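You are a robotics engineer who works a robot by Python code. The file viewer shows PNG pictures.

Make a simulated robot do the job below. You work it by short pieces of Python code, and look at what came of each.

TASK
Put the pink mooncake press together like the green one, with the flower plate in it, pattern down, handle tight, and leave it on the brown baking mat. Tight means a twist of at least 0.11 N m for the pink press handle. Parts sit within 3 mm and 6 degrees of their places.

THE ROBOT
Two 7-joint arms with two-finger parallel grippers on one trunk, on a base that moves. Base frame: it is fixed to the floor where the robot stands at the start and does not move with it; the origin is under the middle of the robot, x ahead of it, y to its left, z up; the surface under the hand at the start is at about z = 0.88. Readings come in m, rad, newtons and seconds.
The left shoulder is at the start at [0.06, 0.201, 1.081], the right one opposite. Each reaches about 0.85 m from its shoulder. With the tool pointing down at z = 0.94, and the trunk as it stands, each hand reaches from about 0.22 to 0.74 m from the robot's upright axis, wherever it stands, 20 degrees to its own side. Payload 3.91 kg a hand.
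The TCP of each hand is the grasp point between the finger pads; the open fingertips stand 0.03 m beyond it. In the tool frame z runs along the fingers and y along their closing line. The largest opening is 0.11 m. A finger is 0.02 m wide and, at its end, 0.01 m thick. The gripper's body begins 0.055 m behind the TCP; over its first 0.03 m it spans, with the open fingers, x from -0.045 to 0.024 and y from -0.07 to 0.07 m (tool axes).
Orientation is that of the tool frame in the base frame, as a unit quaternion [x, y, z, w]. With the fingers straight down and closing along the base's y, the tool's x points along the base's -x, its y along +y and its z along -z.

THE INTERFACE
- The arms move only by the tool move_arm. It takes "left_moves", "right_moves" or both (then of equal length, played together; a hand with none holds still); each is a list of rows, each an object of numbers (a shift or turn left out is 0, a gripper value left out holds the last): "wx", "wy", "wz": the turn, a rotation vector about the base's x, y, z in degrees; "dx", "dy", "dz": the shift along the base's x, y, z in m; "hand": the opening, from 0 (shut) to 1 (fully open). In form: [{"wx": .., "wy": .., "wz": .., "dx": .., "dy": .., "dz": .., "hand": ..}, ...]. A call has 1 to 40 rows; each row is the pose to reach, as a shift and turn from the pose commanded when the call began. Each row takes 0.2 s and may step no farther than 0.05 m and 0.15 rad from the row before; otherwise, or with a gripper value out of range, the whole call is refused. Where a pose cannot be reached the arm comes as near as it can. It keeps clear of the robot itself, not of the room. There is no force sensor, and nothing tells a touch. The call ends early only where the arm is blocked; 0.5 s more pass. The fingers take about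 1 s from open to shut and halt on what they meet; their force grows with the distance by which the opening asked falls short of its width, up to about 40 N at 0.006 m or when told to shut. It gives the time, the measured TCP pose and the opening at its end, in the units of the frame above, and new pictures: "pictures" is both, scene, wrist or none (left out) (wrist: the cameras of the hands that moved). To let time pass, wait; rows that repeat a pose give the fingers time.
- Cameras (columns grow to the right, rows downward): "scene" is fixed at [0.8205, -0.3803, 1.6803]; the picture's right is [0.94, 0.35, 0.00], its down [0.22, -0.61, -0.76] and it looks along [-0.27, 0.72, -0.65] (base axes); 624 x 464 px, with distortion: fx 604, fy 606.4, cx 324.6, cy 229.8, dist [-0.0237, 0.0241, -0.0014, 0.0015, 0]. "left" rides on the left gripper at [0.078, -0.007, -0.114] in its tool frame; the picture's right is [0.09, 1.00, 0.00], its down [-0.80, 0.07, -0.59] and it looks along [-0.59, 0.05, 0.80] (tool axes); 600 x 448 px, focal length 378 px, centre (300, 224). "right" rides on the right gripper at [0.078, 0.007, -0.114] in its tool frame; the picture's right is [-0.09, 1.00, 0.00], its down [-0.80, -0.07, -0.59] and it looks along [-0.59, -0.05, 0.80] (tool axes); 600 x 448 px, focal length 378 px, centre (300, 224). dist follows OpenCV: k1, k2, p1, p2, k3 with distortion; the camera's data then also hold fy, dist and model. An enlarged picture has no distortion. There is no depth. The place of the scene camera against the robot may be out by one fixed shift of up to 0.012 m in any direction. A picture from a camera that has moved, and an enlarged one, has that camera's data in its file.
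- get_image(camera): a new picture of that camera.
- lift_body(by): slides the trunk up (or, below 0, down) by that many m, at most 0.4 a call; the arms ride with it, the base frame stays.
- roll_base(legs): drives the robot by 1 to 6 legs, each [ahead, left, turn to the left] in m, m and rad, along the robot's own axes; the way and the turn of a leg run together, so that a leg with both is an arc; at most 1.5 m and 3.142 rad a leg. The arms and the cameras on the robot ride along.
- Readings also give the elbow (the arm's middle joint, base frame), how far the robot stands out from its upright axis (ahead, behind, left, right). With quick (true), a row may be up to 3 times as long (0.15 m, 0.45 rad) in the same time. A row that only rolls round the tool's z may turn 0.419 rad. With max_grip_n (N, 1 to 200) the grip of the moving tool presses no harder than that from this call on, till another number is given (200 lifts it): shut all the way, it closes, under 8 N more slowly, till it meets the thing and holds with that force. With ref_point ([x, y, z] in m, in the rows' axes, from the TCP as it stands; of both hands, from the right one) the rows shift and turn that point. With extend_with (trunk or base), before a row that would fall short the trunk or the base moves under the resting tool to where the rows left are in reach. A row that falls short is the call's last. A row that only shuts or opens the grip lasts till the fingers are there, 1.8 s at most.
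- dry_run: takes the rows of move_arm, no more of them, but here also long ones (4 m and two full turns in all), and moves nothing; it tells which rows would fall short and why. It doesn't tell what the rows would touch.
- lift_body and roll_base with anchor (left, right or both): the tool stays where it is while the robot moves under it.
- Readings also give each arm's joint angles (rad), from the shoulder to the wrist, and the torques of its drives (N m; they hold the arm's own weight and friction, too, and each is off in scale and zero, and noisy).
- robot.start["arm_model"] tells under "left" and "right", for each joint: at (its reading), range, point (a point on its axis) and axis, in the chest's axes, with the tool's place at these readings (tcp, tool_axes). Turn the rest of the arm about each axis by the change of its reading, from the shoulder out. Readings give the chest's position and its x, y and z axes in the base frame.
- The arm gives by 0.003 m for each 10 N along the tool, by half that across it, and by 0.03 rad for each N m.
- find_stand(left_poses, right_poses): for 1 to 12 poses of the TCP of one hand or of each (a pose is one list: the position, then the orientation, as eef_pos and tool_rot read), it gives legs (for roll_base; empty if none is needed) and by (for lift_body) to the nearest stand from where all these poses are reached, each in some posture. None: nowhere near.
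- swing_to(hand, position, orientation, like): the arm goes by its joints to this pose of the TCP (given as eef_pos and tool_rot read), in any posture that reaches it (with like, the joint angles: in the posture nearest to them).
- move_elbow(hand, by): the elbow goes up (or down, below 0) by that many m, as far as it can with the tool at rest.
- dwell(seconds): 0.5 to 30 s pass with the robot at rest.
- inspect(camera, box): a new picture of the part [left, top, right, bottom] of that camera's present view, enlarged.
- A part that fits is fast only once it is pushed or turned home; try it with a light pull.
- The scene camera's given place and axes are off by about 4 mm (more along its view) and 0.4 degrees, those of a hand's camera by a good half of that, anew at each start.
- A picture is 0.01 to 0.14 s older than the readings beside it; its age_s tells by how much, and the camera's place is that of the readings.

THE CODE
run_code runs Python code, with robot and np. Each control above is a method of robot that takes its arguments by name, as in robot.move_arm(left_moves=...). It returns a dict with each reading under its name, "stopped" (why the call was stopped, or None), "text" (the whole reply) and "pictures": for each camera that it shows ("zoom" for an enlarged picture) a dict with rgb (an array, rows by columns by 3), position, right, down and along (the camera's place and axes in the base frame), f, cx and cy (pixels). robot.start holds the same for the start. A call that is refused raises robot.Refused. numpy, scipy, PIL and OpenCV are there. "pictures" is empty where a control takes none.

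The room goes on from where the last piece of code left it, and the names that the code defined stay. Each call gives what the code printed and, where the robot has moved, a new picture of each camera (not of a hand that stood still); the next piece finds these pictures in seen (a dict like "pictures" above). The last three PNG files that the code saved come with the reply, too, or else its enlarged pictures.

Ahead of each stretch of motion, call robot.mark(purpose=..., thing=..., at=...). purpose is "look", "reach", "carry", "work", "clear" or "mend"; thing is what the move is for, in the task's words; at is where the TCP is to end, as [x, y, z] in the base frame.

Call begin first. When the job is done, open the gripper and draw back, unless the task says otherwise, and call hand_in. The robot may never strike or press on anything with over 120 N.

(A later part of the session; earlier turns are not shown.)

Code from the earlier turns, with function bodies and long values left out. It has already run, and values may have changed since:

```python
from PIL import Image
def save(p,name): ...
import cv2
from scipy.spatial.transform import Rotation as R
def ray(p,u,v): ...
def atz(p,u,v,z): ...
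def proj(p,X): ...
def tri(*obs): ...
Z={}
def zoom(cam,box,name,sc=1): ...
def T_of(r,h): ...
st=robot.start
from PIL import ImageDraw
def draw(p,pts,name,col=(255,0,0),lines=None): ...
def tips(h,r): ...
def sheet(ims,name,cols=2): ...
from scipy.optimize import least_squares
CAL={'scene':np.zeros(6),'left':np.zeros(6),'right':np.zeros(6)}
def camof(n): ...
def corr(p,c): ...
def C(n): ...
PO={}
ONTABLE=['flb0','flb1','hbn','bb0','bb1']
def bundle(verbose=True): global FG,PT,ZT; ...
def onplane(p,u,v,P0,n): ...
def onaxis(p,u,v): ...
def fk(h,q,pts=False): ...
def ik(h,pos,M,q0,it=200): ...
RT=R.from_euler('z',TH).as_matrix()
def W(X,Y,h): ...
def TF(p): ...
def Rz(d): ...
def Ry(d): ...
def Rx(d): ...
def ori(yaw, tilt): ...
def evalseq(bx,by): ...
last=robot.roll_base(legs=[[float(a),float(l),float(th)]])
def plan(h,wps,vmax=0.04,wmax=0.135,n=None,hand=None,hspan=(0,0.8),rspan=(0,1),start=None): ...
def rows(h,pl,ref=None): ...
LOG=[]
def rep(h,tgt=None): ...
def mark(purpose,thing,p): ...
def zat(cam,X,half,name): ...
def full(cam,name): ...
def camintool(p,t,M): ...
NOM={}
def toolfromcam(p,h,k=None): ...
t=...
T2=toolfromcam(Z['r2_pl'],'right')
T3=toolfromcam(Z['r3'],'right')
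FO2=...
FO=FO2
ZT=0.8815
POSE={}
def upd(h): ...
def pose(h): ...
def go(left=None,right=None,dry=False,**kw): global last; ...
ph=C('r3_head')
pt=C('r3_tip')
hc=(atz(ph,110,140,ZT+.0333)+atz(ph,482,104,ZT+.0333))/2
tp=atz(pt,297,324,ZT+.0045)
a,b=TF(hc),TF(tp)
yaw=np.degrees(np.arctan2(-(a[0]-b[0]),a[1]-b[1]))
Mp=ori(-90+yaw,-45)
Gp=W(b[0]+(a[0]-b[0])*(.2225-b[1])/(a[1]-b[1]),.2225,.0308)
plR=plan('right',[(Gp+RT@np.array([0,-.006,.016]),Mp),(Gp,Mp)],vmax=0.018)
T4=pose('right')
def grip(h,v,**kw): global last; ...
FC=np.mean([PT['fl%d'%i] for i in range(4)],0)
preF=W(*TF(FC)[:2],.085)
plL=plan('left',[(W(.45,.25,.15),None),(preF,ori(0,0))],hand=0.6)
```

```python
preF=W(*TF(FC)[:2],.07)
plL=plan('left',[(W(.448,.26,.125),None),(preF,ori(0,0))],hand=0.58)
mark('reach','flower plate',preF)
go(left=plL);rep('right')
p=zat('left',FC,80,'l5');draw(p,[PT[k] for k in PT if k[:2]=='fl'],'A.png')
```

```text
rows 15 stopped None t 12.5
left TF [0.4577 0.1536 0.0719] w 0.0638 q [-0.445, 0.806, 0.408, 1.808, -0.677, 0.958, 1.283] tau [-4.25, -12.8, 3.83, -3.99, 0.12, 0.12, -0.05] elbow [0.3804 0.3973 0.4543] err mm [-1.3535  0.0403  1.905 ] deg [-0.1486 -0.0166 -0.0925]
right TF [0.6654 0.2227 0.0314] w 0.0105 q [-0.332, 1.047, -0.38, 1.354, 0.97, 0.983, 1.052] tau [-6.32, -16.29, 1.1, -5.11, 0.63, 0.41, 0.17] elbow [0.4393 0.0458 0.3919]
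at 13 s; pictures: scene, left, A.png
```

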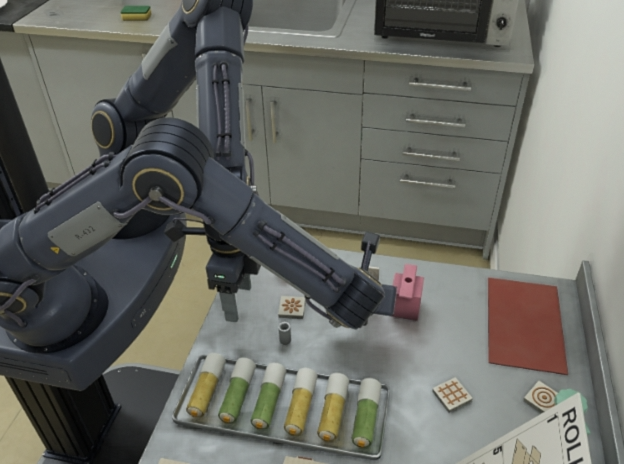

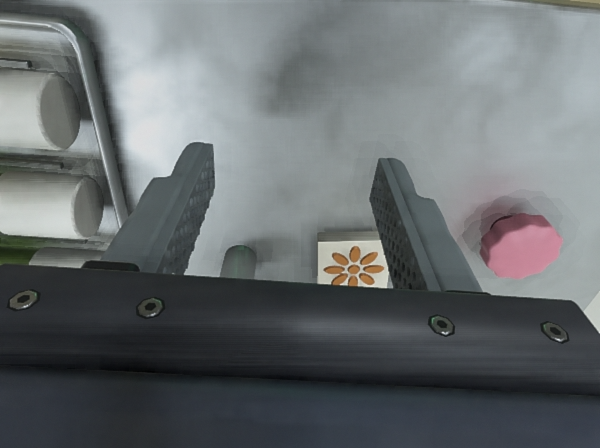

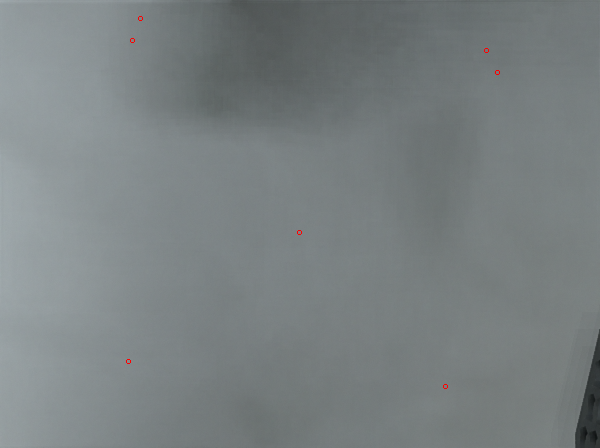

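```python
zoom('scene',[262,284,322,350],'s6');zoom('left',[300,218,400,293],'l6');zoom('left',[465,195,580,290],'l6k');zoom('left',[195,225,285,292],'l6s')
sheet([draw(C(n),[PT['spr'],PT['knob'],PT['spr']-[0,0,.034]],None) for n in('s6','l6','l6k','l6s')],'A.png')
full('right','r6');Image.fromarray(Z['r6']['rgb']).save('B.png')
```

```text
at 13 s; pictures: l6s.png, A.png, B.png
```

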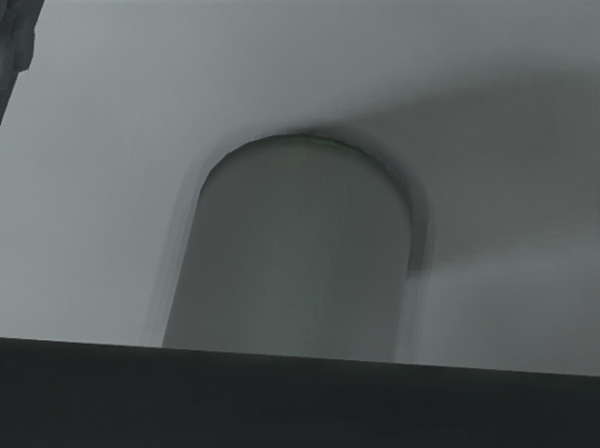

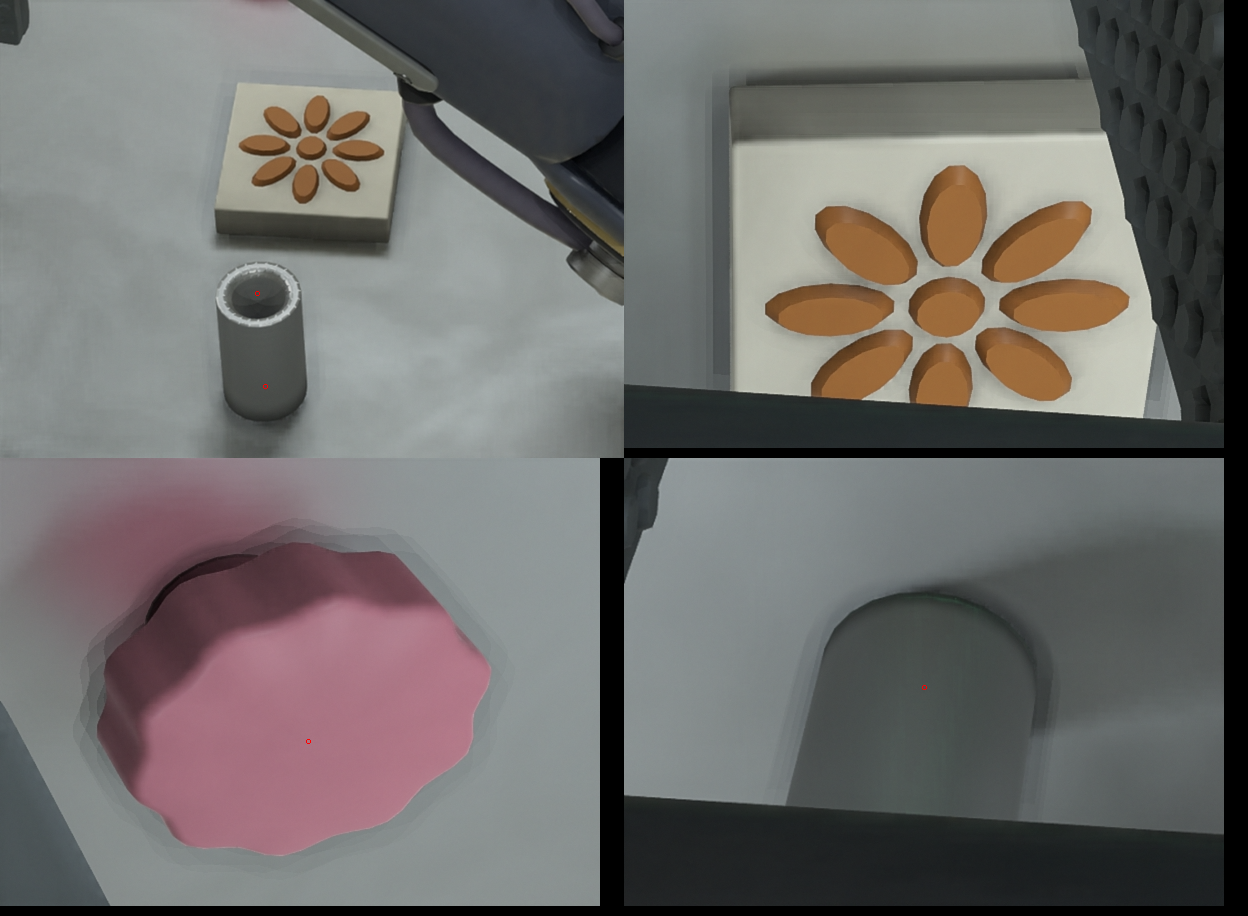

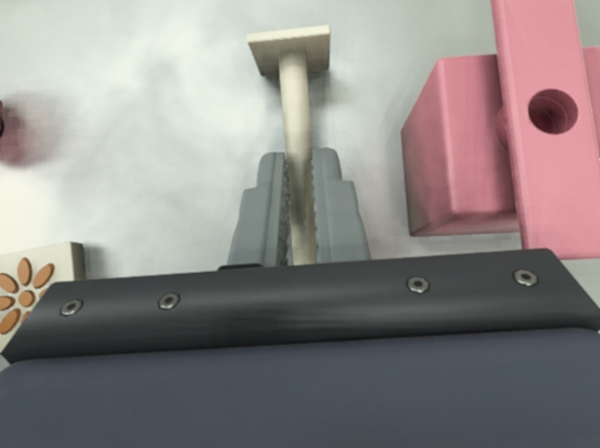

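```python
zoom('right',[0,225,100,300],'r6p')
zt=ZT+.009
s6=C('s6');l6=C('l6');r6=C('r6p')
cs=[atz(s6,*uv,zt) for uv in[(215,209),(238,83),(408,91),(389,219)]]
for c in cs:print(TF(c))
print('centre',TF(np.mean(cs,0)),TF(atz(s6,311,145,zt+.0016)),TF(atz(l6,323,311,zt+.0016)))
print('L corner',TF(atz(l6,108,141,zt)),TF(atz(l6,480,131,zt)))
a,b=TF(atz(l6,108,141,zt)),TF(atz(l6,480,131,zt));print(np.degrees(np.arctan2(-(b-a)[0],(b-a)[1])))
a,b=TF(cs[0]+cs[1]),TF(cs[2]+cs[3]);print(np.degrees(np.arctan2((b-a)[1],(b-a)[0])))
```

```text
[0.5204 0.1707 0.009 ]
[0.5151 0.2138 0.009 ]
[0.5588 0.2194 0.009 ]
[0.564  0.1759 0.009 ]
centre [0.5396 0.195  0.009 ] [0.5392 0.195  0.0106] [0.5378 0.195  0.0106]
L corner [0.5191 0.171  0.009 ] [0.5145 0.2064 0.009 ]
7.39436935160079
7.079016245426757
at 13 s; pictures: r6p.png
```

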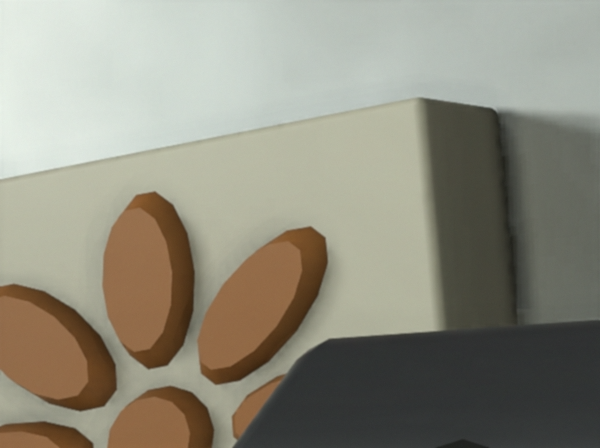

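```python
Jr=W(.70,.215,.15)
plR=plan('right',[(W(.666,.219,.075),None),(Jr,Mp)],vmax=0.03)
FCt=np.array([.5385,.195]);Mf=ori(7.2,0);preF=W(*FCt,.052)
plL=plan('left',[(W(.522,.190,.070),Mf),(preF,Mf)],vmax=0.025,hand=0.53)
p0,M0=pose('left');plL=[(p0,M0,None)]*2+plL
mark('reach','flower plate',preF)
go(left=plL,right=plR)
p=zat('left',W(*FCt,.009),80,'l7')
def sq(c,M,a): return [c+M@np.array([x*a,y*a,0]) for x,y in[(-1,-1),(-1,1),(1,1),(1,-1)]]
def loop(P): return [(P[i-1],P[i]) for i in range(len(P))]
draw(p,[W(*FCt,.0106)],'A.png',lines=loop(sq(W(*FCt,.009),RT@Rz(7.2),.022)))
```

```text
rows 8 stopped None t 14.5
left TF [0.539  0.196  0.0512] w 0.059 q [-0.304, 0.864, 0.347, 1.665, -0.691, 0.974, 1.18] tau [-5.77, -14.09, 3.53, -4.59, -0.03, -0.02, -0.03] elbow [0.4069 0.4204 0.431 ] err mm [ 0.5368  0.9708 -0.761 ] deg [-0.1261  0.0187 -0.3137]
right TF [0.6999 0.2138 0.1498] w 0.0105 q [-0.393, 0.939, -0.461, 1.134, 0.866, 1.225, 1.325] tau [-6.26, -16.46, 0.67, -6.28, 0.85, 0.2, 0.15] elbow [0.4098 0.0438 0.4258] err mm [-0.1454 -1.1809 -0.156 ] deg [ 0.0113  0.0284 -0.0659]
at 15 s; pictures: scene, right, left, A.png
```

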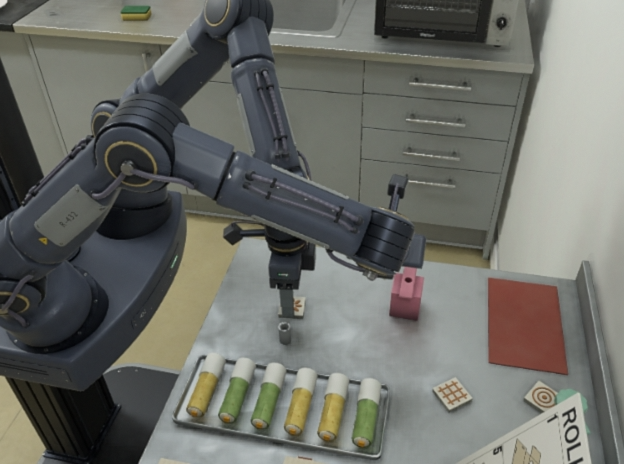

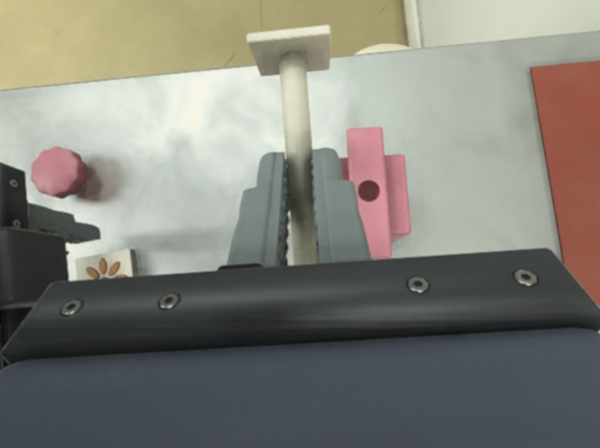

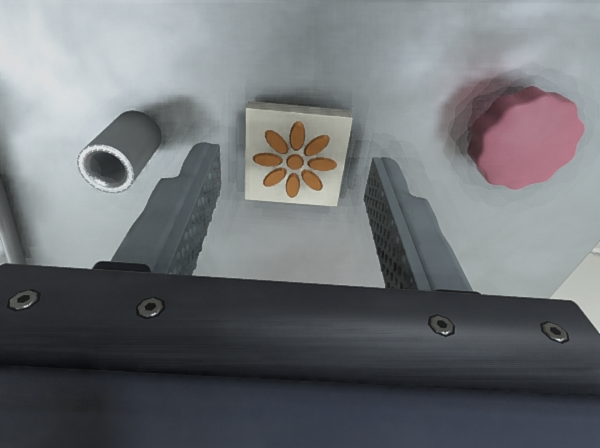

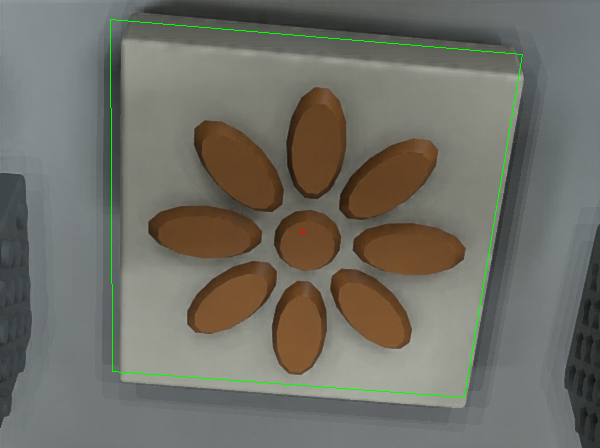

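```python
zoom('left',[65,100,175,200],'l7s');zoom('left',[170,125,260,192],'l7f1');zoom('left',[345,140,435,207],'l7f2');zoom('left',[455,70,595,195],'l7k')
sheet([draw(C(n),[PT['spr'],PT['knob']]+[pose('left')[0]+pose('left')[1]@np.array([sx*FG[0],sy*(.059/2+FG[1]),FG[2]]) for sx in(-1,1) for sy in(-1,1)],None) for n in('l7s','l7f1','l7f2','l7k')],'A.png')
zoom('right',[60,235,150,302],'r7p')
T7=pose('left')
```

```text
at 15 s; pictures: l7k.png, A.png, r7p.png
```

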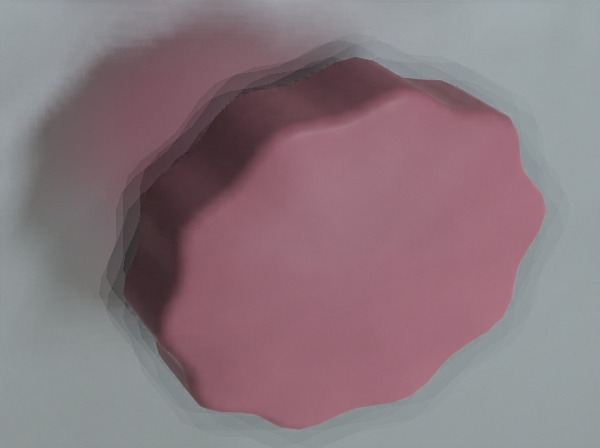

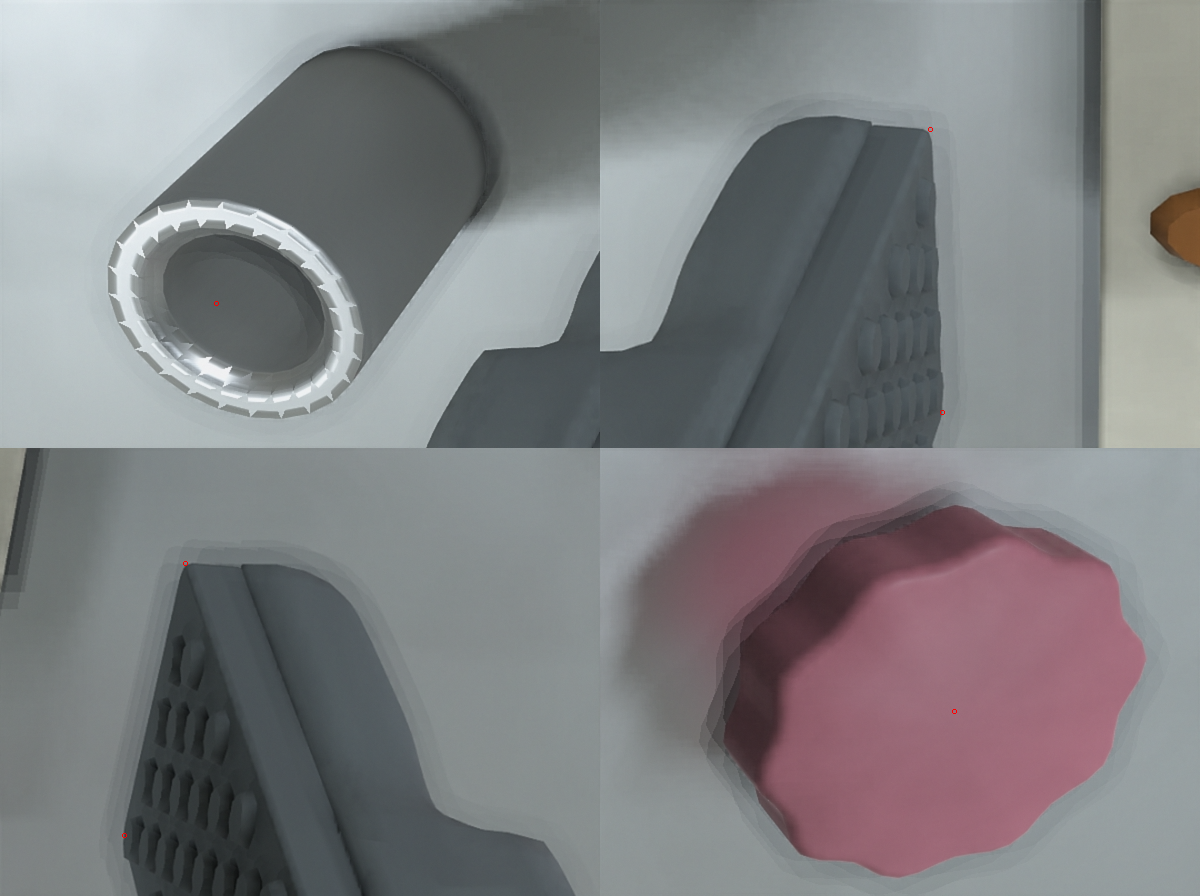

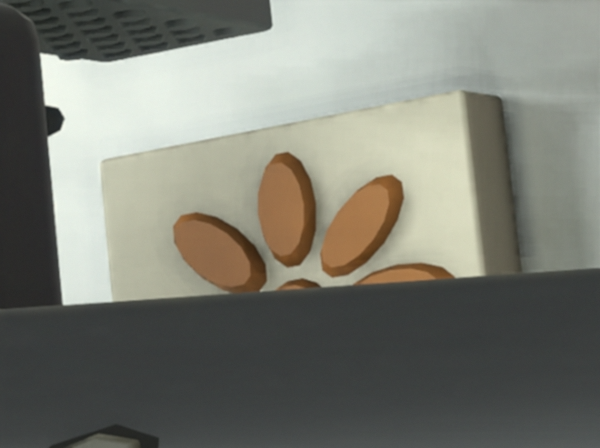

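```python
FO+=[('l7f1',T7,.059,1,-1,(330,129)),('l7f2',T7,.059,1,1,(187,116))]
PO['spr'].append(('l7s',(236,308)));PO['spr'].append(('s6',(259,294)))
PO['g0']=[('s6',(215,209)),('l6',(108,141)),('l7',(121,39))]
PO['g1']=[('s6',(238,83)),('l7',(524,75)),('r7p',(101,159))]
PO['g2']=[('l7',(466,408)),('r7p',(465,91)),('r6p',(420,97))]
PO['g3']=[('s6',(389,219)),('l7',(120,381))]
PO['gc']=[('s6',(311,145)),('l6',(323,311)),('l7',(307,243))]
PO['gb0']=[('s6',(216,236)),('l6',(105,88)),('l7',(130,11))];ONTABLE.append('gb0')
PO['knob']+=[('r3_knob',(174,217)),('l7k',(352,260))]
def gkey(t,h): return (h,)+tuple(np.round(t,4))
def bundle(verbose=False,sp=0.0006,sr=0.001):
    global FG,PT,GE
    names=list(PO);pics=sorted({n for k in PO for n,_ in PO[k]}|{f[0] for f in FO})
    G={};pg={}
    for n in pics:
        if n[0]!='s':
            t,_=toolfromcam(Z[n],camof(n));pg[n]=G.setdefault(gkey(t,camof(n)),len(G))
    Gt=np.array([k[1:] for k in G])
    fg=[]
    for f in FO:
        d=np.linalg.norm(Gt-f[1][0],axis=1);fg.append(int(d.argmin()) if d.min()<3e-4 else None)
    X0=[tri(*[(C(n),*uv) for n,uv in PO[k]])[0] for k in names];ng=len(G)
    x0=np.concatenate([CAL['scene'],CAL['left'],CAL['right'],FG,[ZT],np.zeros(6*ng),np.ravel(X0)])
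    def res(x,det=False):
        cal=dict(scene=x[:6],left=x[6:12],right=x[12:18]);hx,dy,tz,zt=x[18:22];g=x[22:22+6*ng].reshape(-1,6);P=x[22+6*ng:].reshape(-1,3);out=[];lab=[]
        gR=R.from_rotvec(g[:,3:]).as_matrix();cams={}
        for n in pics:
            p=corr(Z[n],cal[camof(n)])
            if n in pg:
                i=pg[n];p['position']=Gt[i]+g[i,:3]+gR[i]@(p['position']-Gt[i])
                for a in('right','down','along'):p[a]=gR[i]@p[a]
            cams[n]=p
        def ob(n,X,uv,s):
            p=cams[n];dep=(X-p['position'])@p['along'];e=(proj(p,X)-uv)/p['f']*dep
            sig=np.hypot(s,1.5/p['f']*dep);out.extend(e/sig);lab.append((n,np.round(e*1000,2)))
        for (n,(t,M),w,sx,sy,uv),i in zip(FO,fg):
            if i is not None: t=t+g[i,:3];M=gR[i]@M
            ob(n,t+M@np.array([sx*hx,sy*(w/2+dy),tz]),np.array(uv),0.00015 if n[0]!='s' else 0.0004)
        for k,X in zip(names,P):
            for n,uv in PO[k]: ob(n,X,np.array(uv),0.0003); lab[-1]=(k,)+lab[-1]
            if k in ONTABLE: out.append((X[2]-zt-0.0004)/0.0005)
        out.extend(x[:3]/0.008);out.extend(x[3:6]/0.007)
        for o in(6,12): out.extend(x[o:o+3]/0.003);out.extend(x[o+3:o+6]/0.004)
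        out.extend([(hx-0.0095)/0.001,dy/0.0007,(tz-0.03)/0.0007,(zt-0.88)/0.005]);out.extend(np.ravel(g[:,:3])/sp);out.extend(np.ravel(g[:,3:])/sr)
        return lab if det else np.array(out)
    s=least_squares(res,x0,x_scale=0.001,loss='soft_l1',max_nfev=25);x=s.x
    CAL['scene'],CAL['left'],CAL['right']=x[:6].copy(),x[6:12].copy(),x[12:18].copy();FG=x[18:21]
    PT=dict(zip(names,x[22+6*ng:].reshape(-1,3)));GE=dict(zip(G,x[22:22+6*ng].reshape(-1,6)))
    print('cost',s.cost,{k:np.round(v*1000,1) for k,v in CAL.items()},FG,'table',x[21])
    for k,v in GE.items():print(k[0],np.round(TF(k[1:]),3),np.round(v*1000,1))
    for l in res(x,True):
        if verbose or np.abs(l[-1]).max()>.45: print(l)
    return x[21]
zt_=bundle()
for k in PT:print(k,TF(PT[k]))
```

```text
cost 22.43427619010707 {'scene': array([-1.9,  0.5, -1.7,  0.7, -8.4,  3.5]), 'left': array([ 2.4, -1.1,  7.6,  3.8, -1.2, -1.9]), 'right': array([-0.4,  1. , -3.6,  1.9, -0.1,  3.4])} [0.0097 0.0009 0.0301] table 0.8800945018401408
left [0.374 0.307 0.337] [ 0.3  0.1 -0.2 -0.2  0.1 -0. ]
left [0.458 0.154 0.072] [ 0.2  0.1  0.3  0.  -0.1 -0. ]
left [0.539 0.196 0.051] [-0.5 -0.2 -0.3  0.   0.1 -0.3]
right [0.479 0.219 0.341] [ 0.2  0.6  0.   0.5 -0.1  0.1]
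right [0.663 0.196 0.08 ] [ 0.1  0.4  0.5  0.1 -0.  -0.1]
right [0.665 0.223 0.031] [ 0.  -0.1 -0.  -0.  -0.   0. ]
right [0.7   0.214 0.15 ] [-0.1 -0.3  0.1 -0.1  0.1  0.2]
right [ 0.374 -0.057  0.342] [-0.3 -0.5 -0.3 -0.7  0.3  0.3]
('spr', 'rf2', array([-0.07,  0.5 ]))
('knob', 'l7k', array([-0.04,  0.57]))
('htf', 's_plunger', array([-0.03,  0.63]))
('bb1', 'r3_body', array([ 0.46, -0.53]))
('bt1', 'r_body', array([ 0.02, -0.55]))
('g1', 's6', array([ 0.5 , -0.06]))
('gb0', 's6', array([ 0.42, -0.62]))
fl0 [0.4373 0.1327 0.0074]
fl1 [0.4371 0.1764 0.0076]
fl2 [0.4807 0.1763 0.0078]
fl3 [0.4808 0.1327 0.0076]
flc [0.459  0.1544 0.0093]
flb0 [ 0.4373  0.1327 -0.0011]
flb1 [ 0.4373  0.1759 -0.0011]
spr [0.545  0.1257 0.0333]
knob [0.5068 0.2824 0.0216]
tip [0.6654 0.188  0.0032]
htn [0.6483 0.293  0.032 ]
htf [0.6818 0.293  0.0321]
hbn [ 0.6485  0.2968 -0.0011]
bb0 [ 0.7111  0.2125 -0.0006]
bb1 [ 0.7125  0.2625 -0.0009]
bt1 [0.7123 0.2623 0.0573]
hole [0.7365 0.237  0.0692]
g0 [0.5208 0.1715 0.0078]
g1 [0.5157 0.2152 0.0076]
g2 [0.5592 0.2203 0.0077]
g3 [0.5643 0.1768 0.0078]
gc [0.5396 0.1958 0.0095]
gb0 [ 0.5209  0.1713 -0.0011]
at 15 s; pictures: none, as the robot has not moved
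```

```python
ZT=0.8802
g=[TF(PT['g%d'%i]) for i in range(4)];c=np.mean(g,0);d=g[2]+g[3]-g[0]-g[1];yaw=np.degrees(np.arctan2(d[1],d[0]));print(c,yaw)
Mf=ori(yaw,0);Gf=W(c[0]+.0004,c[1]+.0001,.0324)
plL=plan('left',[(Gf,Mf)],vmax=0.012)
mark('reach','flower plate',Gf)
go(left=plL)
p=zat('left',PT['gc'],100,'l8');draw(p,[PT[k] for k in PT if k[0]=='g'],'A.png')
```

```text
[0.54   0.1959 0.009 ] 6.859972356875209
rows 4 stopped None t 15.6
left TF [0.54   0.1945 0.0322] w 0.059 q [-0.302, 0.904, 0.323, 1.665, -0.714, 0.93, 1.189] tau [-5.19, -14.58, 3.65, -3.85, 0.02, -0.03, -0.06] elbow [0.4158 0.4135 0.4245] err mm [-0.4202 -1.5428 -0.1608] deg [-0.0395  0.0371  0.1286]
at 16 s; pictures: scene, left, A.png
```

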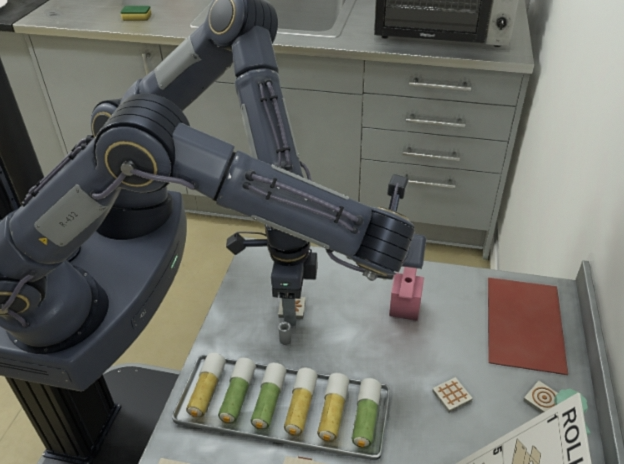

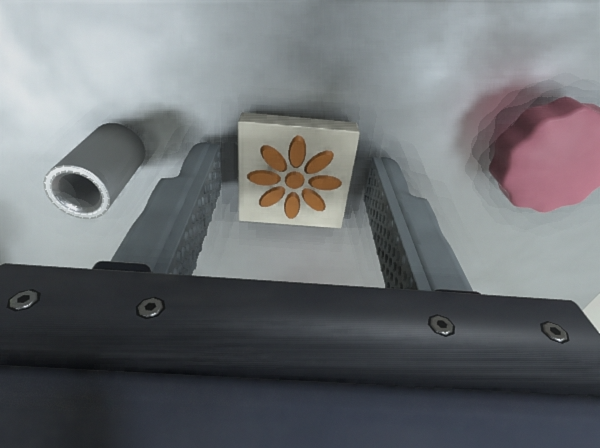

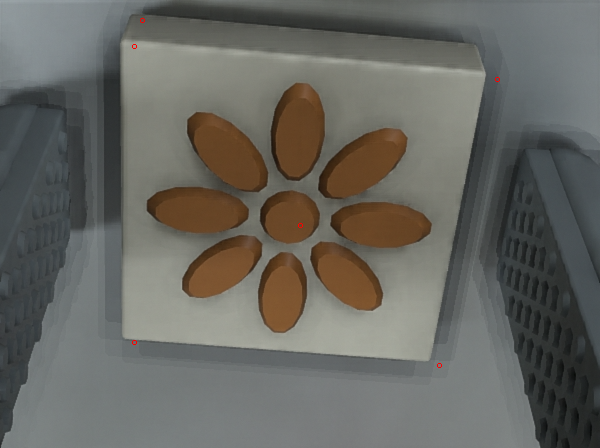

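```python
grip('left',0)
p=zat('left',PT['gc'],90,'l9');Image.fromarray(p['rgb']).save('A.png')
zoom('right',[235,12,345,94],'r9');zoom('right',[255,80,345,270],'r9r')
```

```text
stopped None 16.9
left TF [0.5403 0.196  0.0329] w 0.0434 q [-0.307, 0.902, 0.318, 1.667, -0.714, 0.929, 1.196] tau [-5.34, -13.17, 3.34, -4.07, 0.09, 0.1, -0.08] elbow [0.4161 0.4149 0.4224]
at 17 s; pictures: scene, left, A.png, r9.png, r9r.png
```

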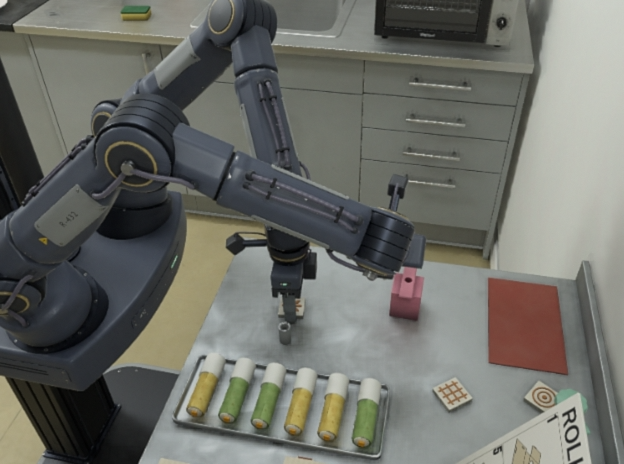

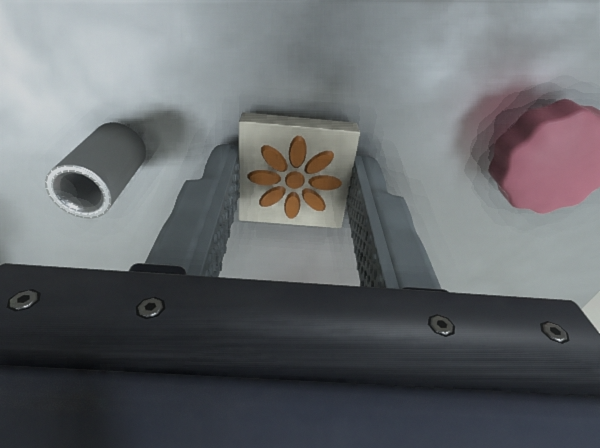

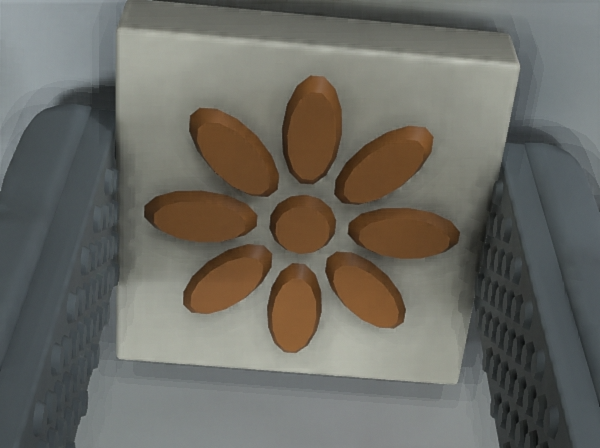

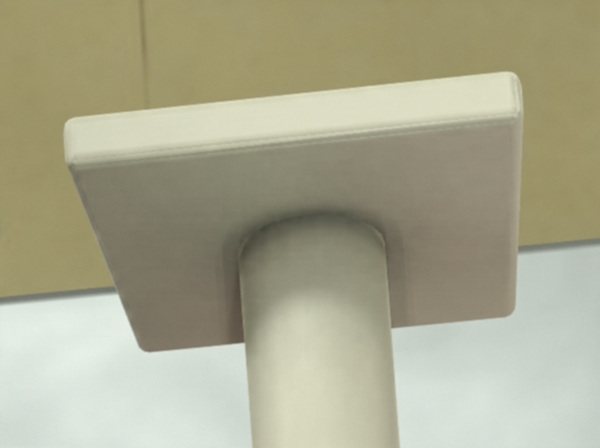

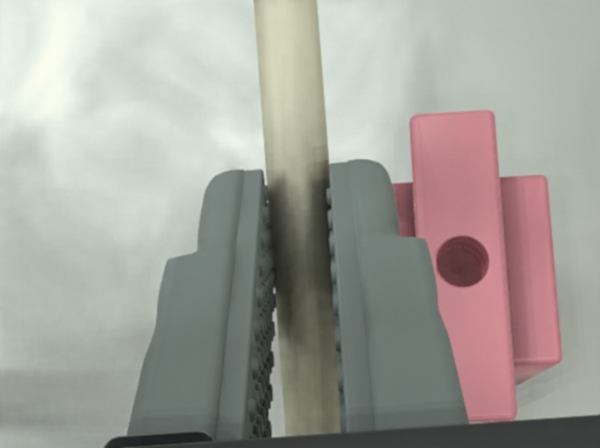

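```python
def intool(n):
    h=camof(n);t,M=toolfromcam(Z[n],h);p=C(n);q=dict(p);q['position']=M.T@(p['position']-t)
    for a in('right','down','along'):q[a]=M.T@p[a]
    return q
def fitpose(obs,t0,M0,sr=0.01,stt=0.01,spx=1.5):
    def res(x):
        M=R.from_rotvec(x[3:]).as_matrix()@M0;t=t0+x[:3]
        return np.r_[np.concatenate([(proj(p,t+M@np.array(X))-uv)/spx for p,X,uv in obs]),x[3:]/sr,x[:3]/stt]
    s=least_squares(res,np.zeros(6),x_scale=.001);x=s.x
    print('res px',np.round(res(x)[:-6]*spx,1),'dt',np.round(x[:3]*1000,2),'dr',np.round(np.degrees(x[3:]),2))
    return t0+x[:3],R.from_rotvec(x[3:]).as_matrix()@M0
q=intool('l9')
for a in(.0215,.0217,.022):
    PL=fitpose([(q,(a,-a,0),(118,27)),(q,(a,a,0),(520,64)),(q,(-a,a,0),(457,384)),(q,(-a,-a,0),(117,359))],np.array([0,0,.0235]),np.eye(3),sr=.005);print(a,PL[0])
a=.0217;PL=fitpose([(q,(a,-a,0),(118,27)),(q,(a,a,0),(520,64)),(q,(-a,a,0),(457,384)),(q,(-a,-a,0),(117,359))],np.array([0,0,.0235]),np.eye(3),sr=.005)
# plunger in right tool
hc=(PT['htf']+PT['hbn'])/2;u=hc-PT['tip'];print(np.linalg.norm(u));u/=np.linalg.norm(u);tt,MM=T4
ut=MM.T@u;yt=np.array([0,1.,0]);yt-=ut*(yt@ut);yt/=np.linalg.norm(yt);M0=np.stack([np.cross(yt,ut),yt,ut],1);t0=MM.T@(hc-tt);print(t0,M0)
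q=intool('r9')
for a in(.0167,.017):
    PG=fitpose([(q,(a,-a,0),(66,166)),(q,(a,a,0),(523,122)),(q,(-a,-a,0),(143,353)),(q,(-a,a,0),(515,316)),(q,(a,-a,.004),(64,118)),(q,(a,a,.004),(519,70))],t0,M0,sr=.005,stt=.002,spx=2);print(a,PG)
```

```text
res px [-1.   0.6  0.2 -0.1  0.3  0.1  0.7 -0.8] dt [ 1.88 -0.1  -2.58] dr [ 0.02 -0.1   0.21]
0.0215 [ 0.0019 -0.0001  0.0209]
res px [-1.   0.6  0.3 -0.1  0.3  0.1  0.7 -0.8] dt [ 1.21 -0.06 -1.39] dr [ 0.02 -0.1   0.21]
0.0217 [ 0.0012 -0.0001  0.0221]
res px [-1.   0.6  0.3 -0.1  0.3  0.1  0.7 -0.8] dt [0.2 0.  0.4] dr [ 0.02 -0.1   0.21]
0.022 [0.0002 0.     0.0239]
res px [-1.   0.6  0.3 -0.1  0.3  0.1  0.7 -0.8] dt [ 1.21 -0.06 -1.39] dr [ 0.02 -0.1   0.21]
0.10763226409777821
[0.0398 0.0001 0.0618] [[ 0.6212 -0.0002  0.7836]
 [-0.      1.      0.0002]
 [-0.7836 -0.0001  0.6212]]
res px [ 2.5  2.1 -0.7 -0.3 -1.   1.8 -1.1  2.8  0.8 -3.3 -0.8 -2.3] dt [-0.13 -0.04 -0.7 ] dr [-0.26  0.54 -0.12]
0.0167 (array([0.0397, 0.0001, 0.0611]), array([[ 0.6138,  0.002 ,  0.7894],
       [-0.0048,  1.    ,  0.0013],
       [-0.7894, -0.0046,  0.6138]]))
res px [ 2.   1.7 -0.3 -0.7 -1.3  1.8 -0.7  2.8  0.3 -2.8 -0.3 -1.9] dt [-0.75 -0.15  2.16] dr [-0.26  0.54 -0.12]
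0.017 (array([ 0.0391, -0.0001,  0.0639]), array([[ 0.6138,  0.002 ,  0.7894],
       [-0.0049,  1.    ,  0.0013],
       [-0.7894, -0.0047,  0.6138]]))
at 17 s; pictures: none, as the robot has not moved
```

```python
PLt=np.array([.0002,0,.0328])   # centre of the plate's back face, left tool frame
PLR=R.from_euler('z',0.2,degrees=True).as_matrix()
PGt=np.array([.0398,0,.0618]);PGR=M0.copy()
def head():
    t,M=pose('right');return t+M@PGt,M@PGR
def joinpose(gap,H=None):
    # gap: from the head's back face to the plate's back face
    hc,Mh=H if H else head();z=-Mh[:,2];x=-Mh[:,1]*np.sign(Mh[:,1]@RT[:,0]);M=np.stack([x,np.cross(z,x),z],1)@PLR.T
    return hc+Mh[:,2]*gap-M@PLt,M
pj,Mj=joinpose(.024);print(TF(pj),RT.T@Mj,TF(head()[0]))
pre=pj+RT@np.array([-.05,0,-.033])
plL=plan('left',[(W(.548,.212,.085),ori(yaw*.8,0)@R.from_euler('x',0).as_matrix()),(pre,Mj)],vmax=.035)
go(left=plL,dry=True)
```

```text
[0.6998 0.342  0.1419] [[-1.     -0.0044  0.0024]
 [-0.0029  0.115  -0.9934]
 [ 0.0041 -0.9934 -0.115 ]] [0.6997 0.2855 0.1354]
14 every row is in reach
at 17 s; pictures: scene
```

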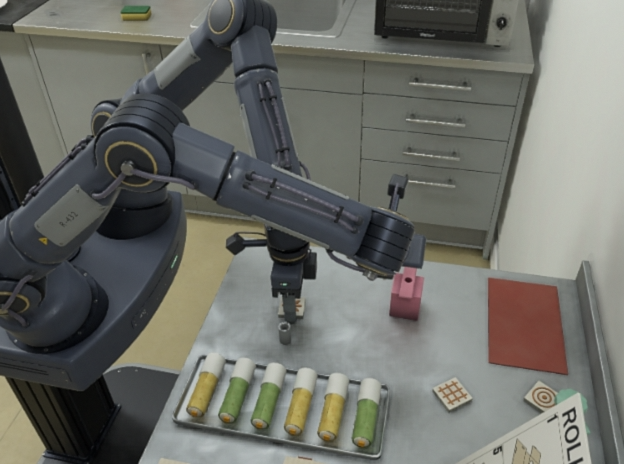

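```python
Mmid=R.from_rotvec(R.from_matrix(Mj@Mf.T).as_rotvec()*.08).as_matrix()@Mf
plL=plan('left',[(W(.547,.208,.075),Mmid),(pre,Mj)],vmax=.035)
mark('carry','flower plate',pre)
go(left=plL)
t,M=pose('left');pb=t+M@PLt
zat('right',pb,65,'r10');zat('left',head()[0],60,'l10');zat('left',W(.958,-.015,.07),70,'l10g');zat('scene',pb,45,'s10')
sheet([Image.fromarray(Z[n]['rgb']) for n in('r10','l10','l10g','s10')],'A.png')
```

```text
rows 13 stopped None t 20.7
left TF [0.648  0.3417 0.109 ] w 0.043 q [0.894, 1.346, 1.208, 1.372, -0.079, 1.084, -0.11] tau [-5.85, -15.26, 7.27, -0.19, 1.08, 0.18, -0.03] elbow [0.3705 0.684  0.1815] err mm [-1.821 -0.229  0.099] deg [ 0.3309 -0.1839 -0.0562]
at 21 s; pictures: scene, left, A.png
```

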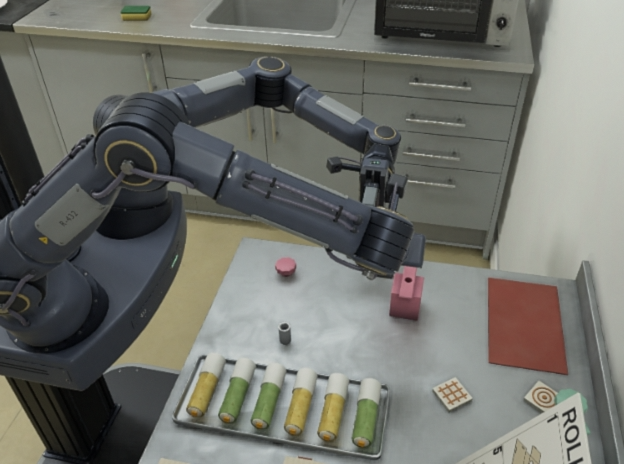

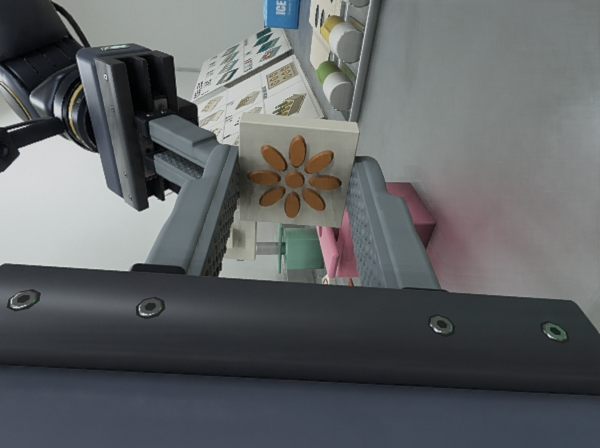

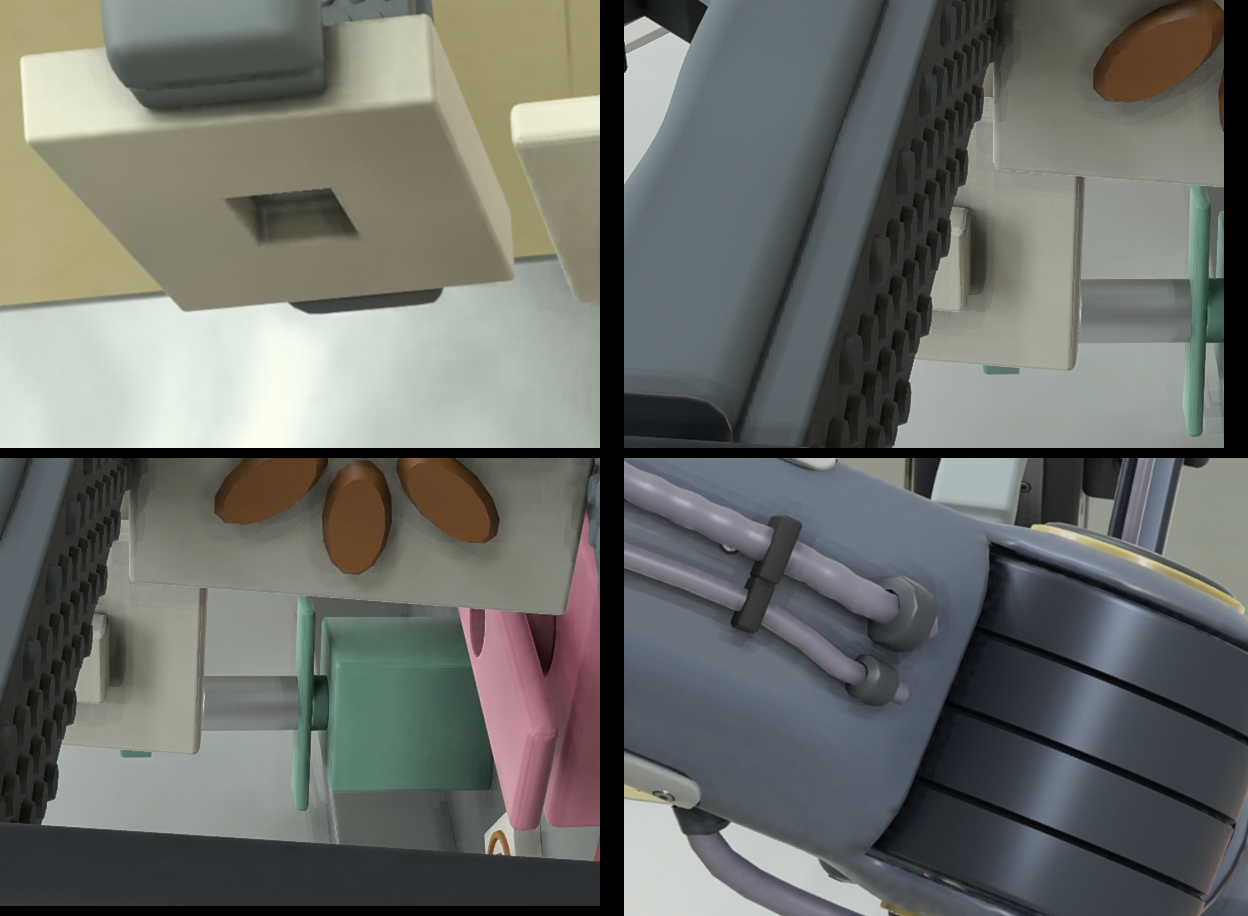

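```python
H=cv2.getPerspectiveTransform(np.float32([(27,144),(437,101),(514,279),(183,311)]),np.float32([(-22,22),(22,22),(22,-22),(-22,-22)]))
print(cv2.perspectiveTransform(np.float32([[(223,198),(332,188),(359,236),(259,245)]]),H))
zoom('left',[205,205,285,265],'l10h');zoom('left',[130,95,250,200],'l10f')
def box(c,M,a,z0,z1):
    A=sq(c+M[:,2]*z0,M,a);B=sq(c+M[:,2]*z1,M,a);return loop(A)+loop(B)+list(zip(A,B))
def plunger_lines(c,M): return box(c,M,.017,0,.004)+box(c,M,.0055,.004,.008)+[(c,c-M[:,2]*.1075)]
def plate_lines(c,M): return box(c,M,.022,0,-.009)+loop(sq(c,M,.006))
t,M=pose('left');Ls=plunger_lines(*head())+plate_lines(t+M@PLt,M@PLR)
sheet([draw(C(n),tips('right',dict(right_eef_pos=pose('right')[0],right_tool_rot=R.from_matrix(pose('right')[1]).as_quat(),right_width=.0105)),None,lines=Ls) for n in('l10h','l10f','r10','r9')],'A.png')
```

```text
[[[-6.361   6.4637]
  [ 6.2523  6.2221]
  [ 5.9957 -5.985 ]
  [-6.287  -5.7474]]]
at 21 s; pictures: l10h.png, l10f.png, A.png
```

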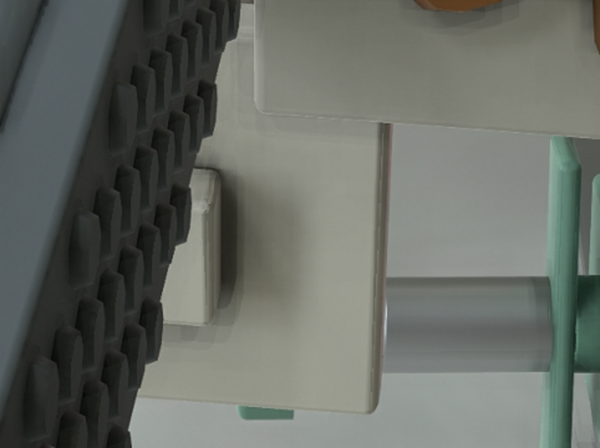

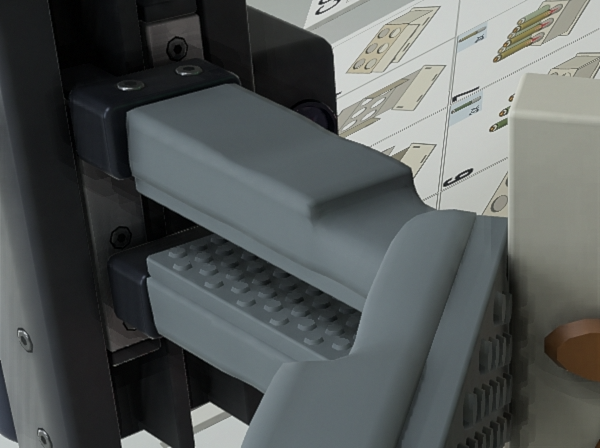

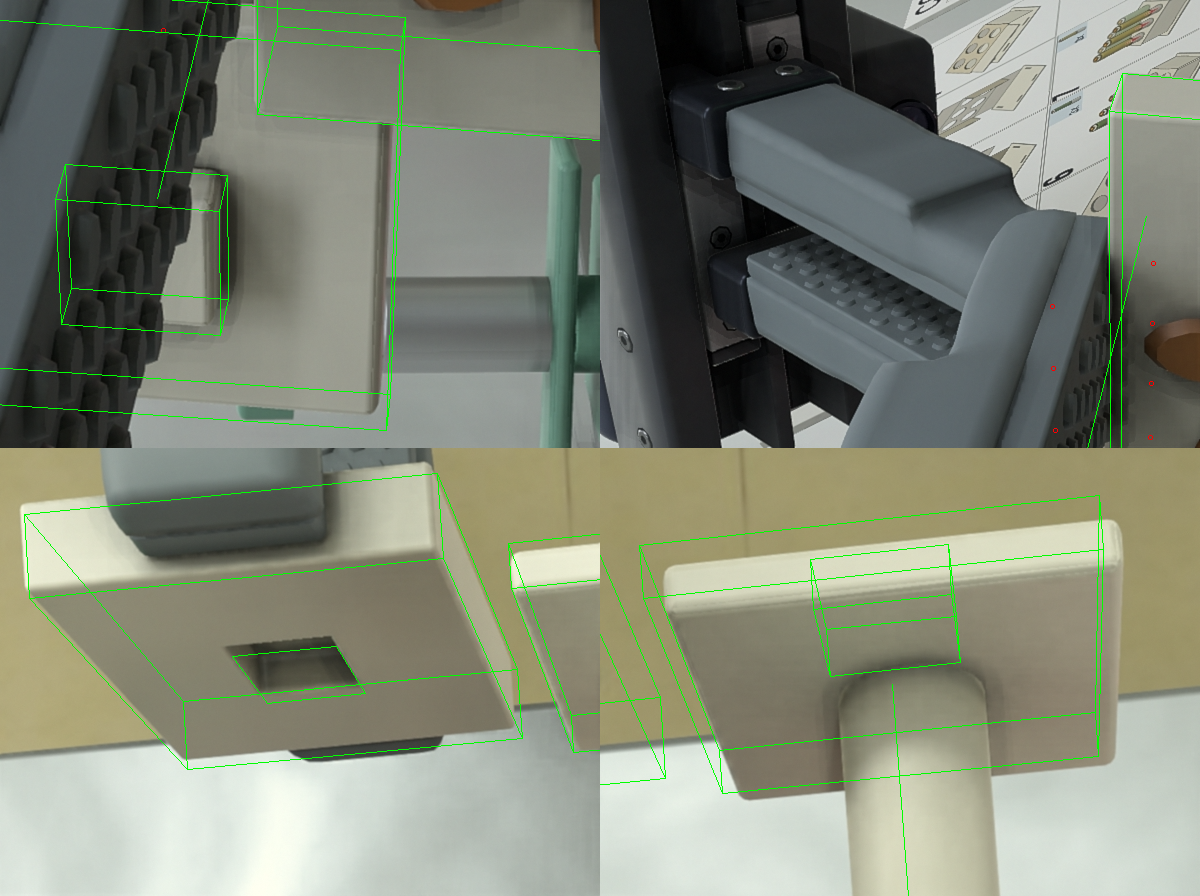

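```python
from scipy.ndimage import map_coordinates,gaussian_filter
def edgepts(n,a,b,k=6,w=6):
    im=Z[n]['rgb'].astype(float);a=np.array(a,float);b=np.array(b,float);d=(b-a)/np.linalg.norm(b-a);nn=np.array([-d[1],d[0]]);out=[]
    s=np.arange(-w-2,w+2.01,.25);al=np.arange(-4,4.1,1)
    for t in np.linspace(0,1,k):
        c=a+(b-a)*t;P=c+s[:,None,None]*nn+al[None,:,None]*d
        pr=np.stack([map_coordinates(im[...,ch],[P[...,1],P[...,0]],order=1,mode='nearest').mean(1) for ch in range(3)],1)
        g=np.linalg.norm(np.gradient(gaussian_filter(pr,(4,0)),axis=0),axis=1);g[:8]=0;g[-8:]=0
        out.append(c+s[g.argmax()]*nn)
    return out
def rays(q,pts):
    return np.array(q['position']),np.array([ray(q,u,v)[1] for u,v in pts])
def d_box(o,D,c,M,lo,hi,r):
    # signed distance of rays from the outline of a rounded box (pose c,M)
    o2=M.T@(o-c);D2=D@M;lo=np.array(lo)+r;hi=np.array(hi)-r;cen=(lo+hi)/2;hs=(hi-lo)/2;best=np.full(len(D),-1.)
    for ax in np.eye(3):
        n=np.cross(D2,ax);n/=np.linalg.norm(n,axis=1)[:,None]
        best=np.maximum(best,np.abs(n@(o2-cen))-np.abs(n)@hs)
    return best-r
def d_cyl(o,D,c,ax,rad):
    n=np.cross(D,ax);n/=np.linalg.norm(n,axis=1)[:,None];return np.abs(n@(o-c))-rad
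def showpts(n,pts):
    im=Image.fromarray(Z[n]['rgb']).copy();d=ImageDraw.Draw(im)
    for u,v in pts:d.ellipse([u-1.5,v-1.5,u+1.5,v+1.5],outline=(255,0,0))
    return im
def E(n,segs,k=5,w=6): return [p for a,b in segs for p in edgepts(n,a,b,k,w)]
e_r9h=E('r9',[((90,115),(490,72)),((72,185),(134,335)),((521,140),(516,300)),((160,351),(230,345)),((405,326),(500,318))])
e_r9r=E('r9r',[((255,15),(264,165)),((317,15),(327,150))],w=4)+[]
e_r9c=E('r9',[((246,360),(251,435)),((393,345),(398,435))],k=3)
e_r10=E('r10',[((35,55),(90,49)),((340,24),(415,16)),((45,163),(170,297)),((205,309),(280,302)),((450,286),(500,281)),((440,30),(505,195)),((22,70),(24,130))],k=4)
e_l10=E('l10h',[((391,135),(385,265)),((150,397),(230,402)),((305,408),(360,412))],k=4,w=4)
e_l9=E('l9',[((150,1),(150,1.1))],k=1)[:0]
zoom('left',[225,100,375,240],'l10p')
sheet([showpts('r9',e_r9h+e_r9c),showpts('r9r',e_r9r),showpts('r10',e_r10),showpts('l10h',e_l10)],'A.png')
```

```text
at 21 s; pictures: l10p.png, A.png
```

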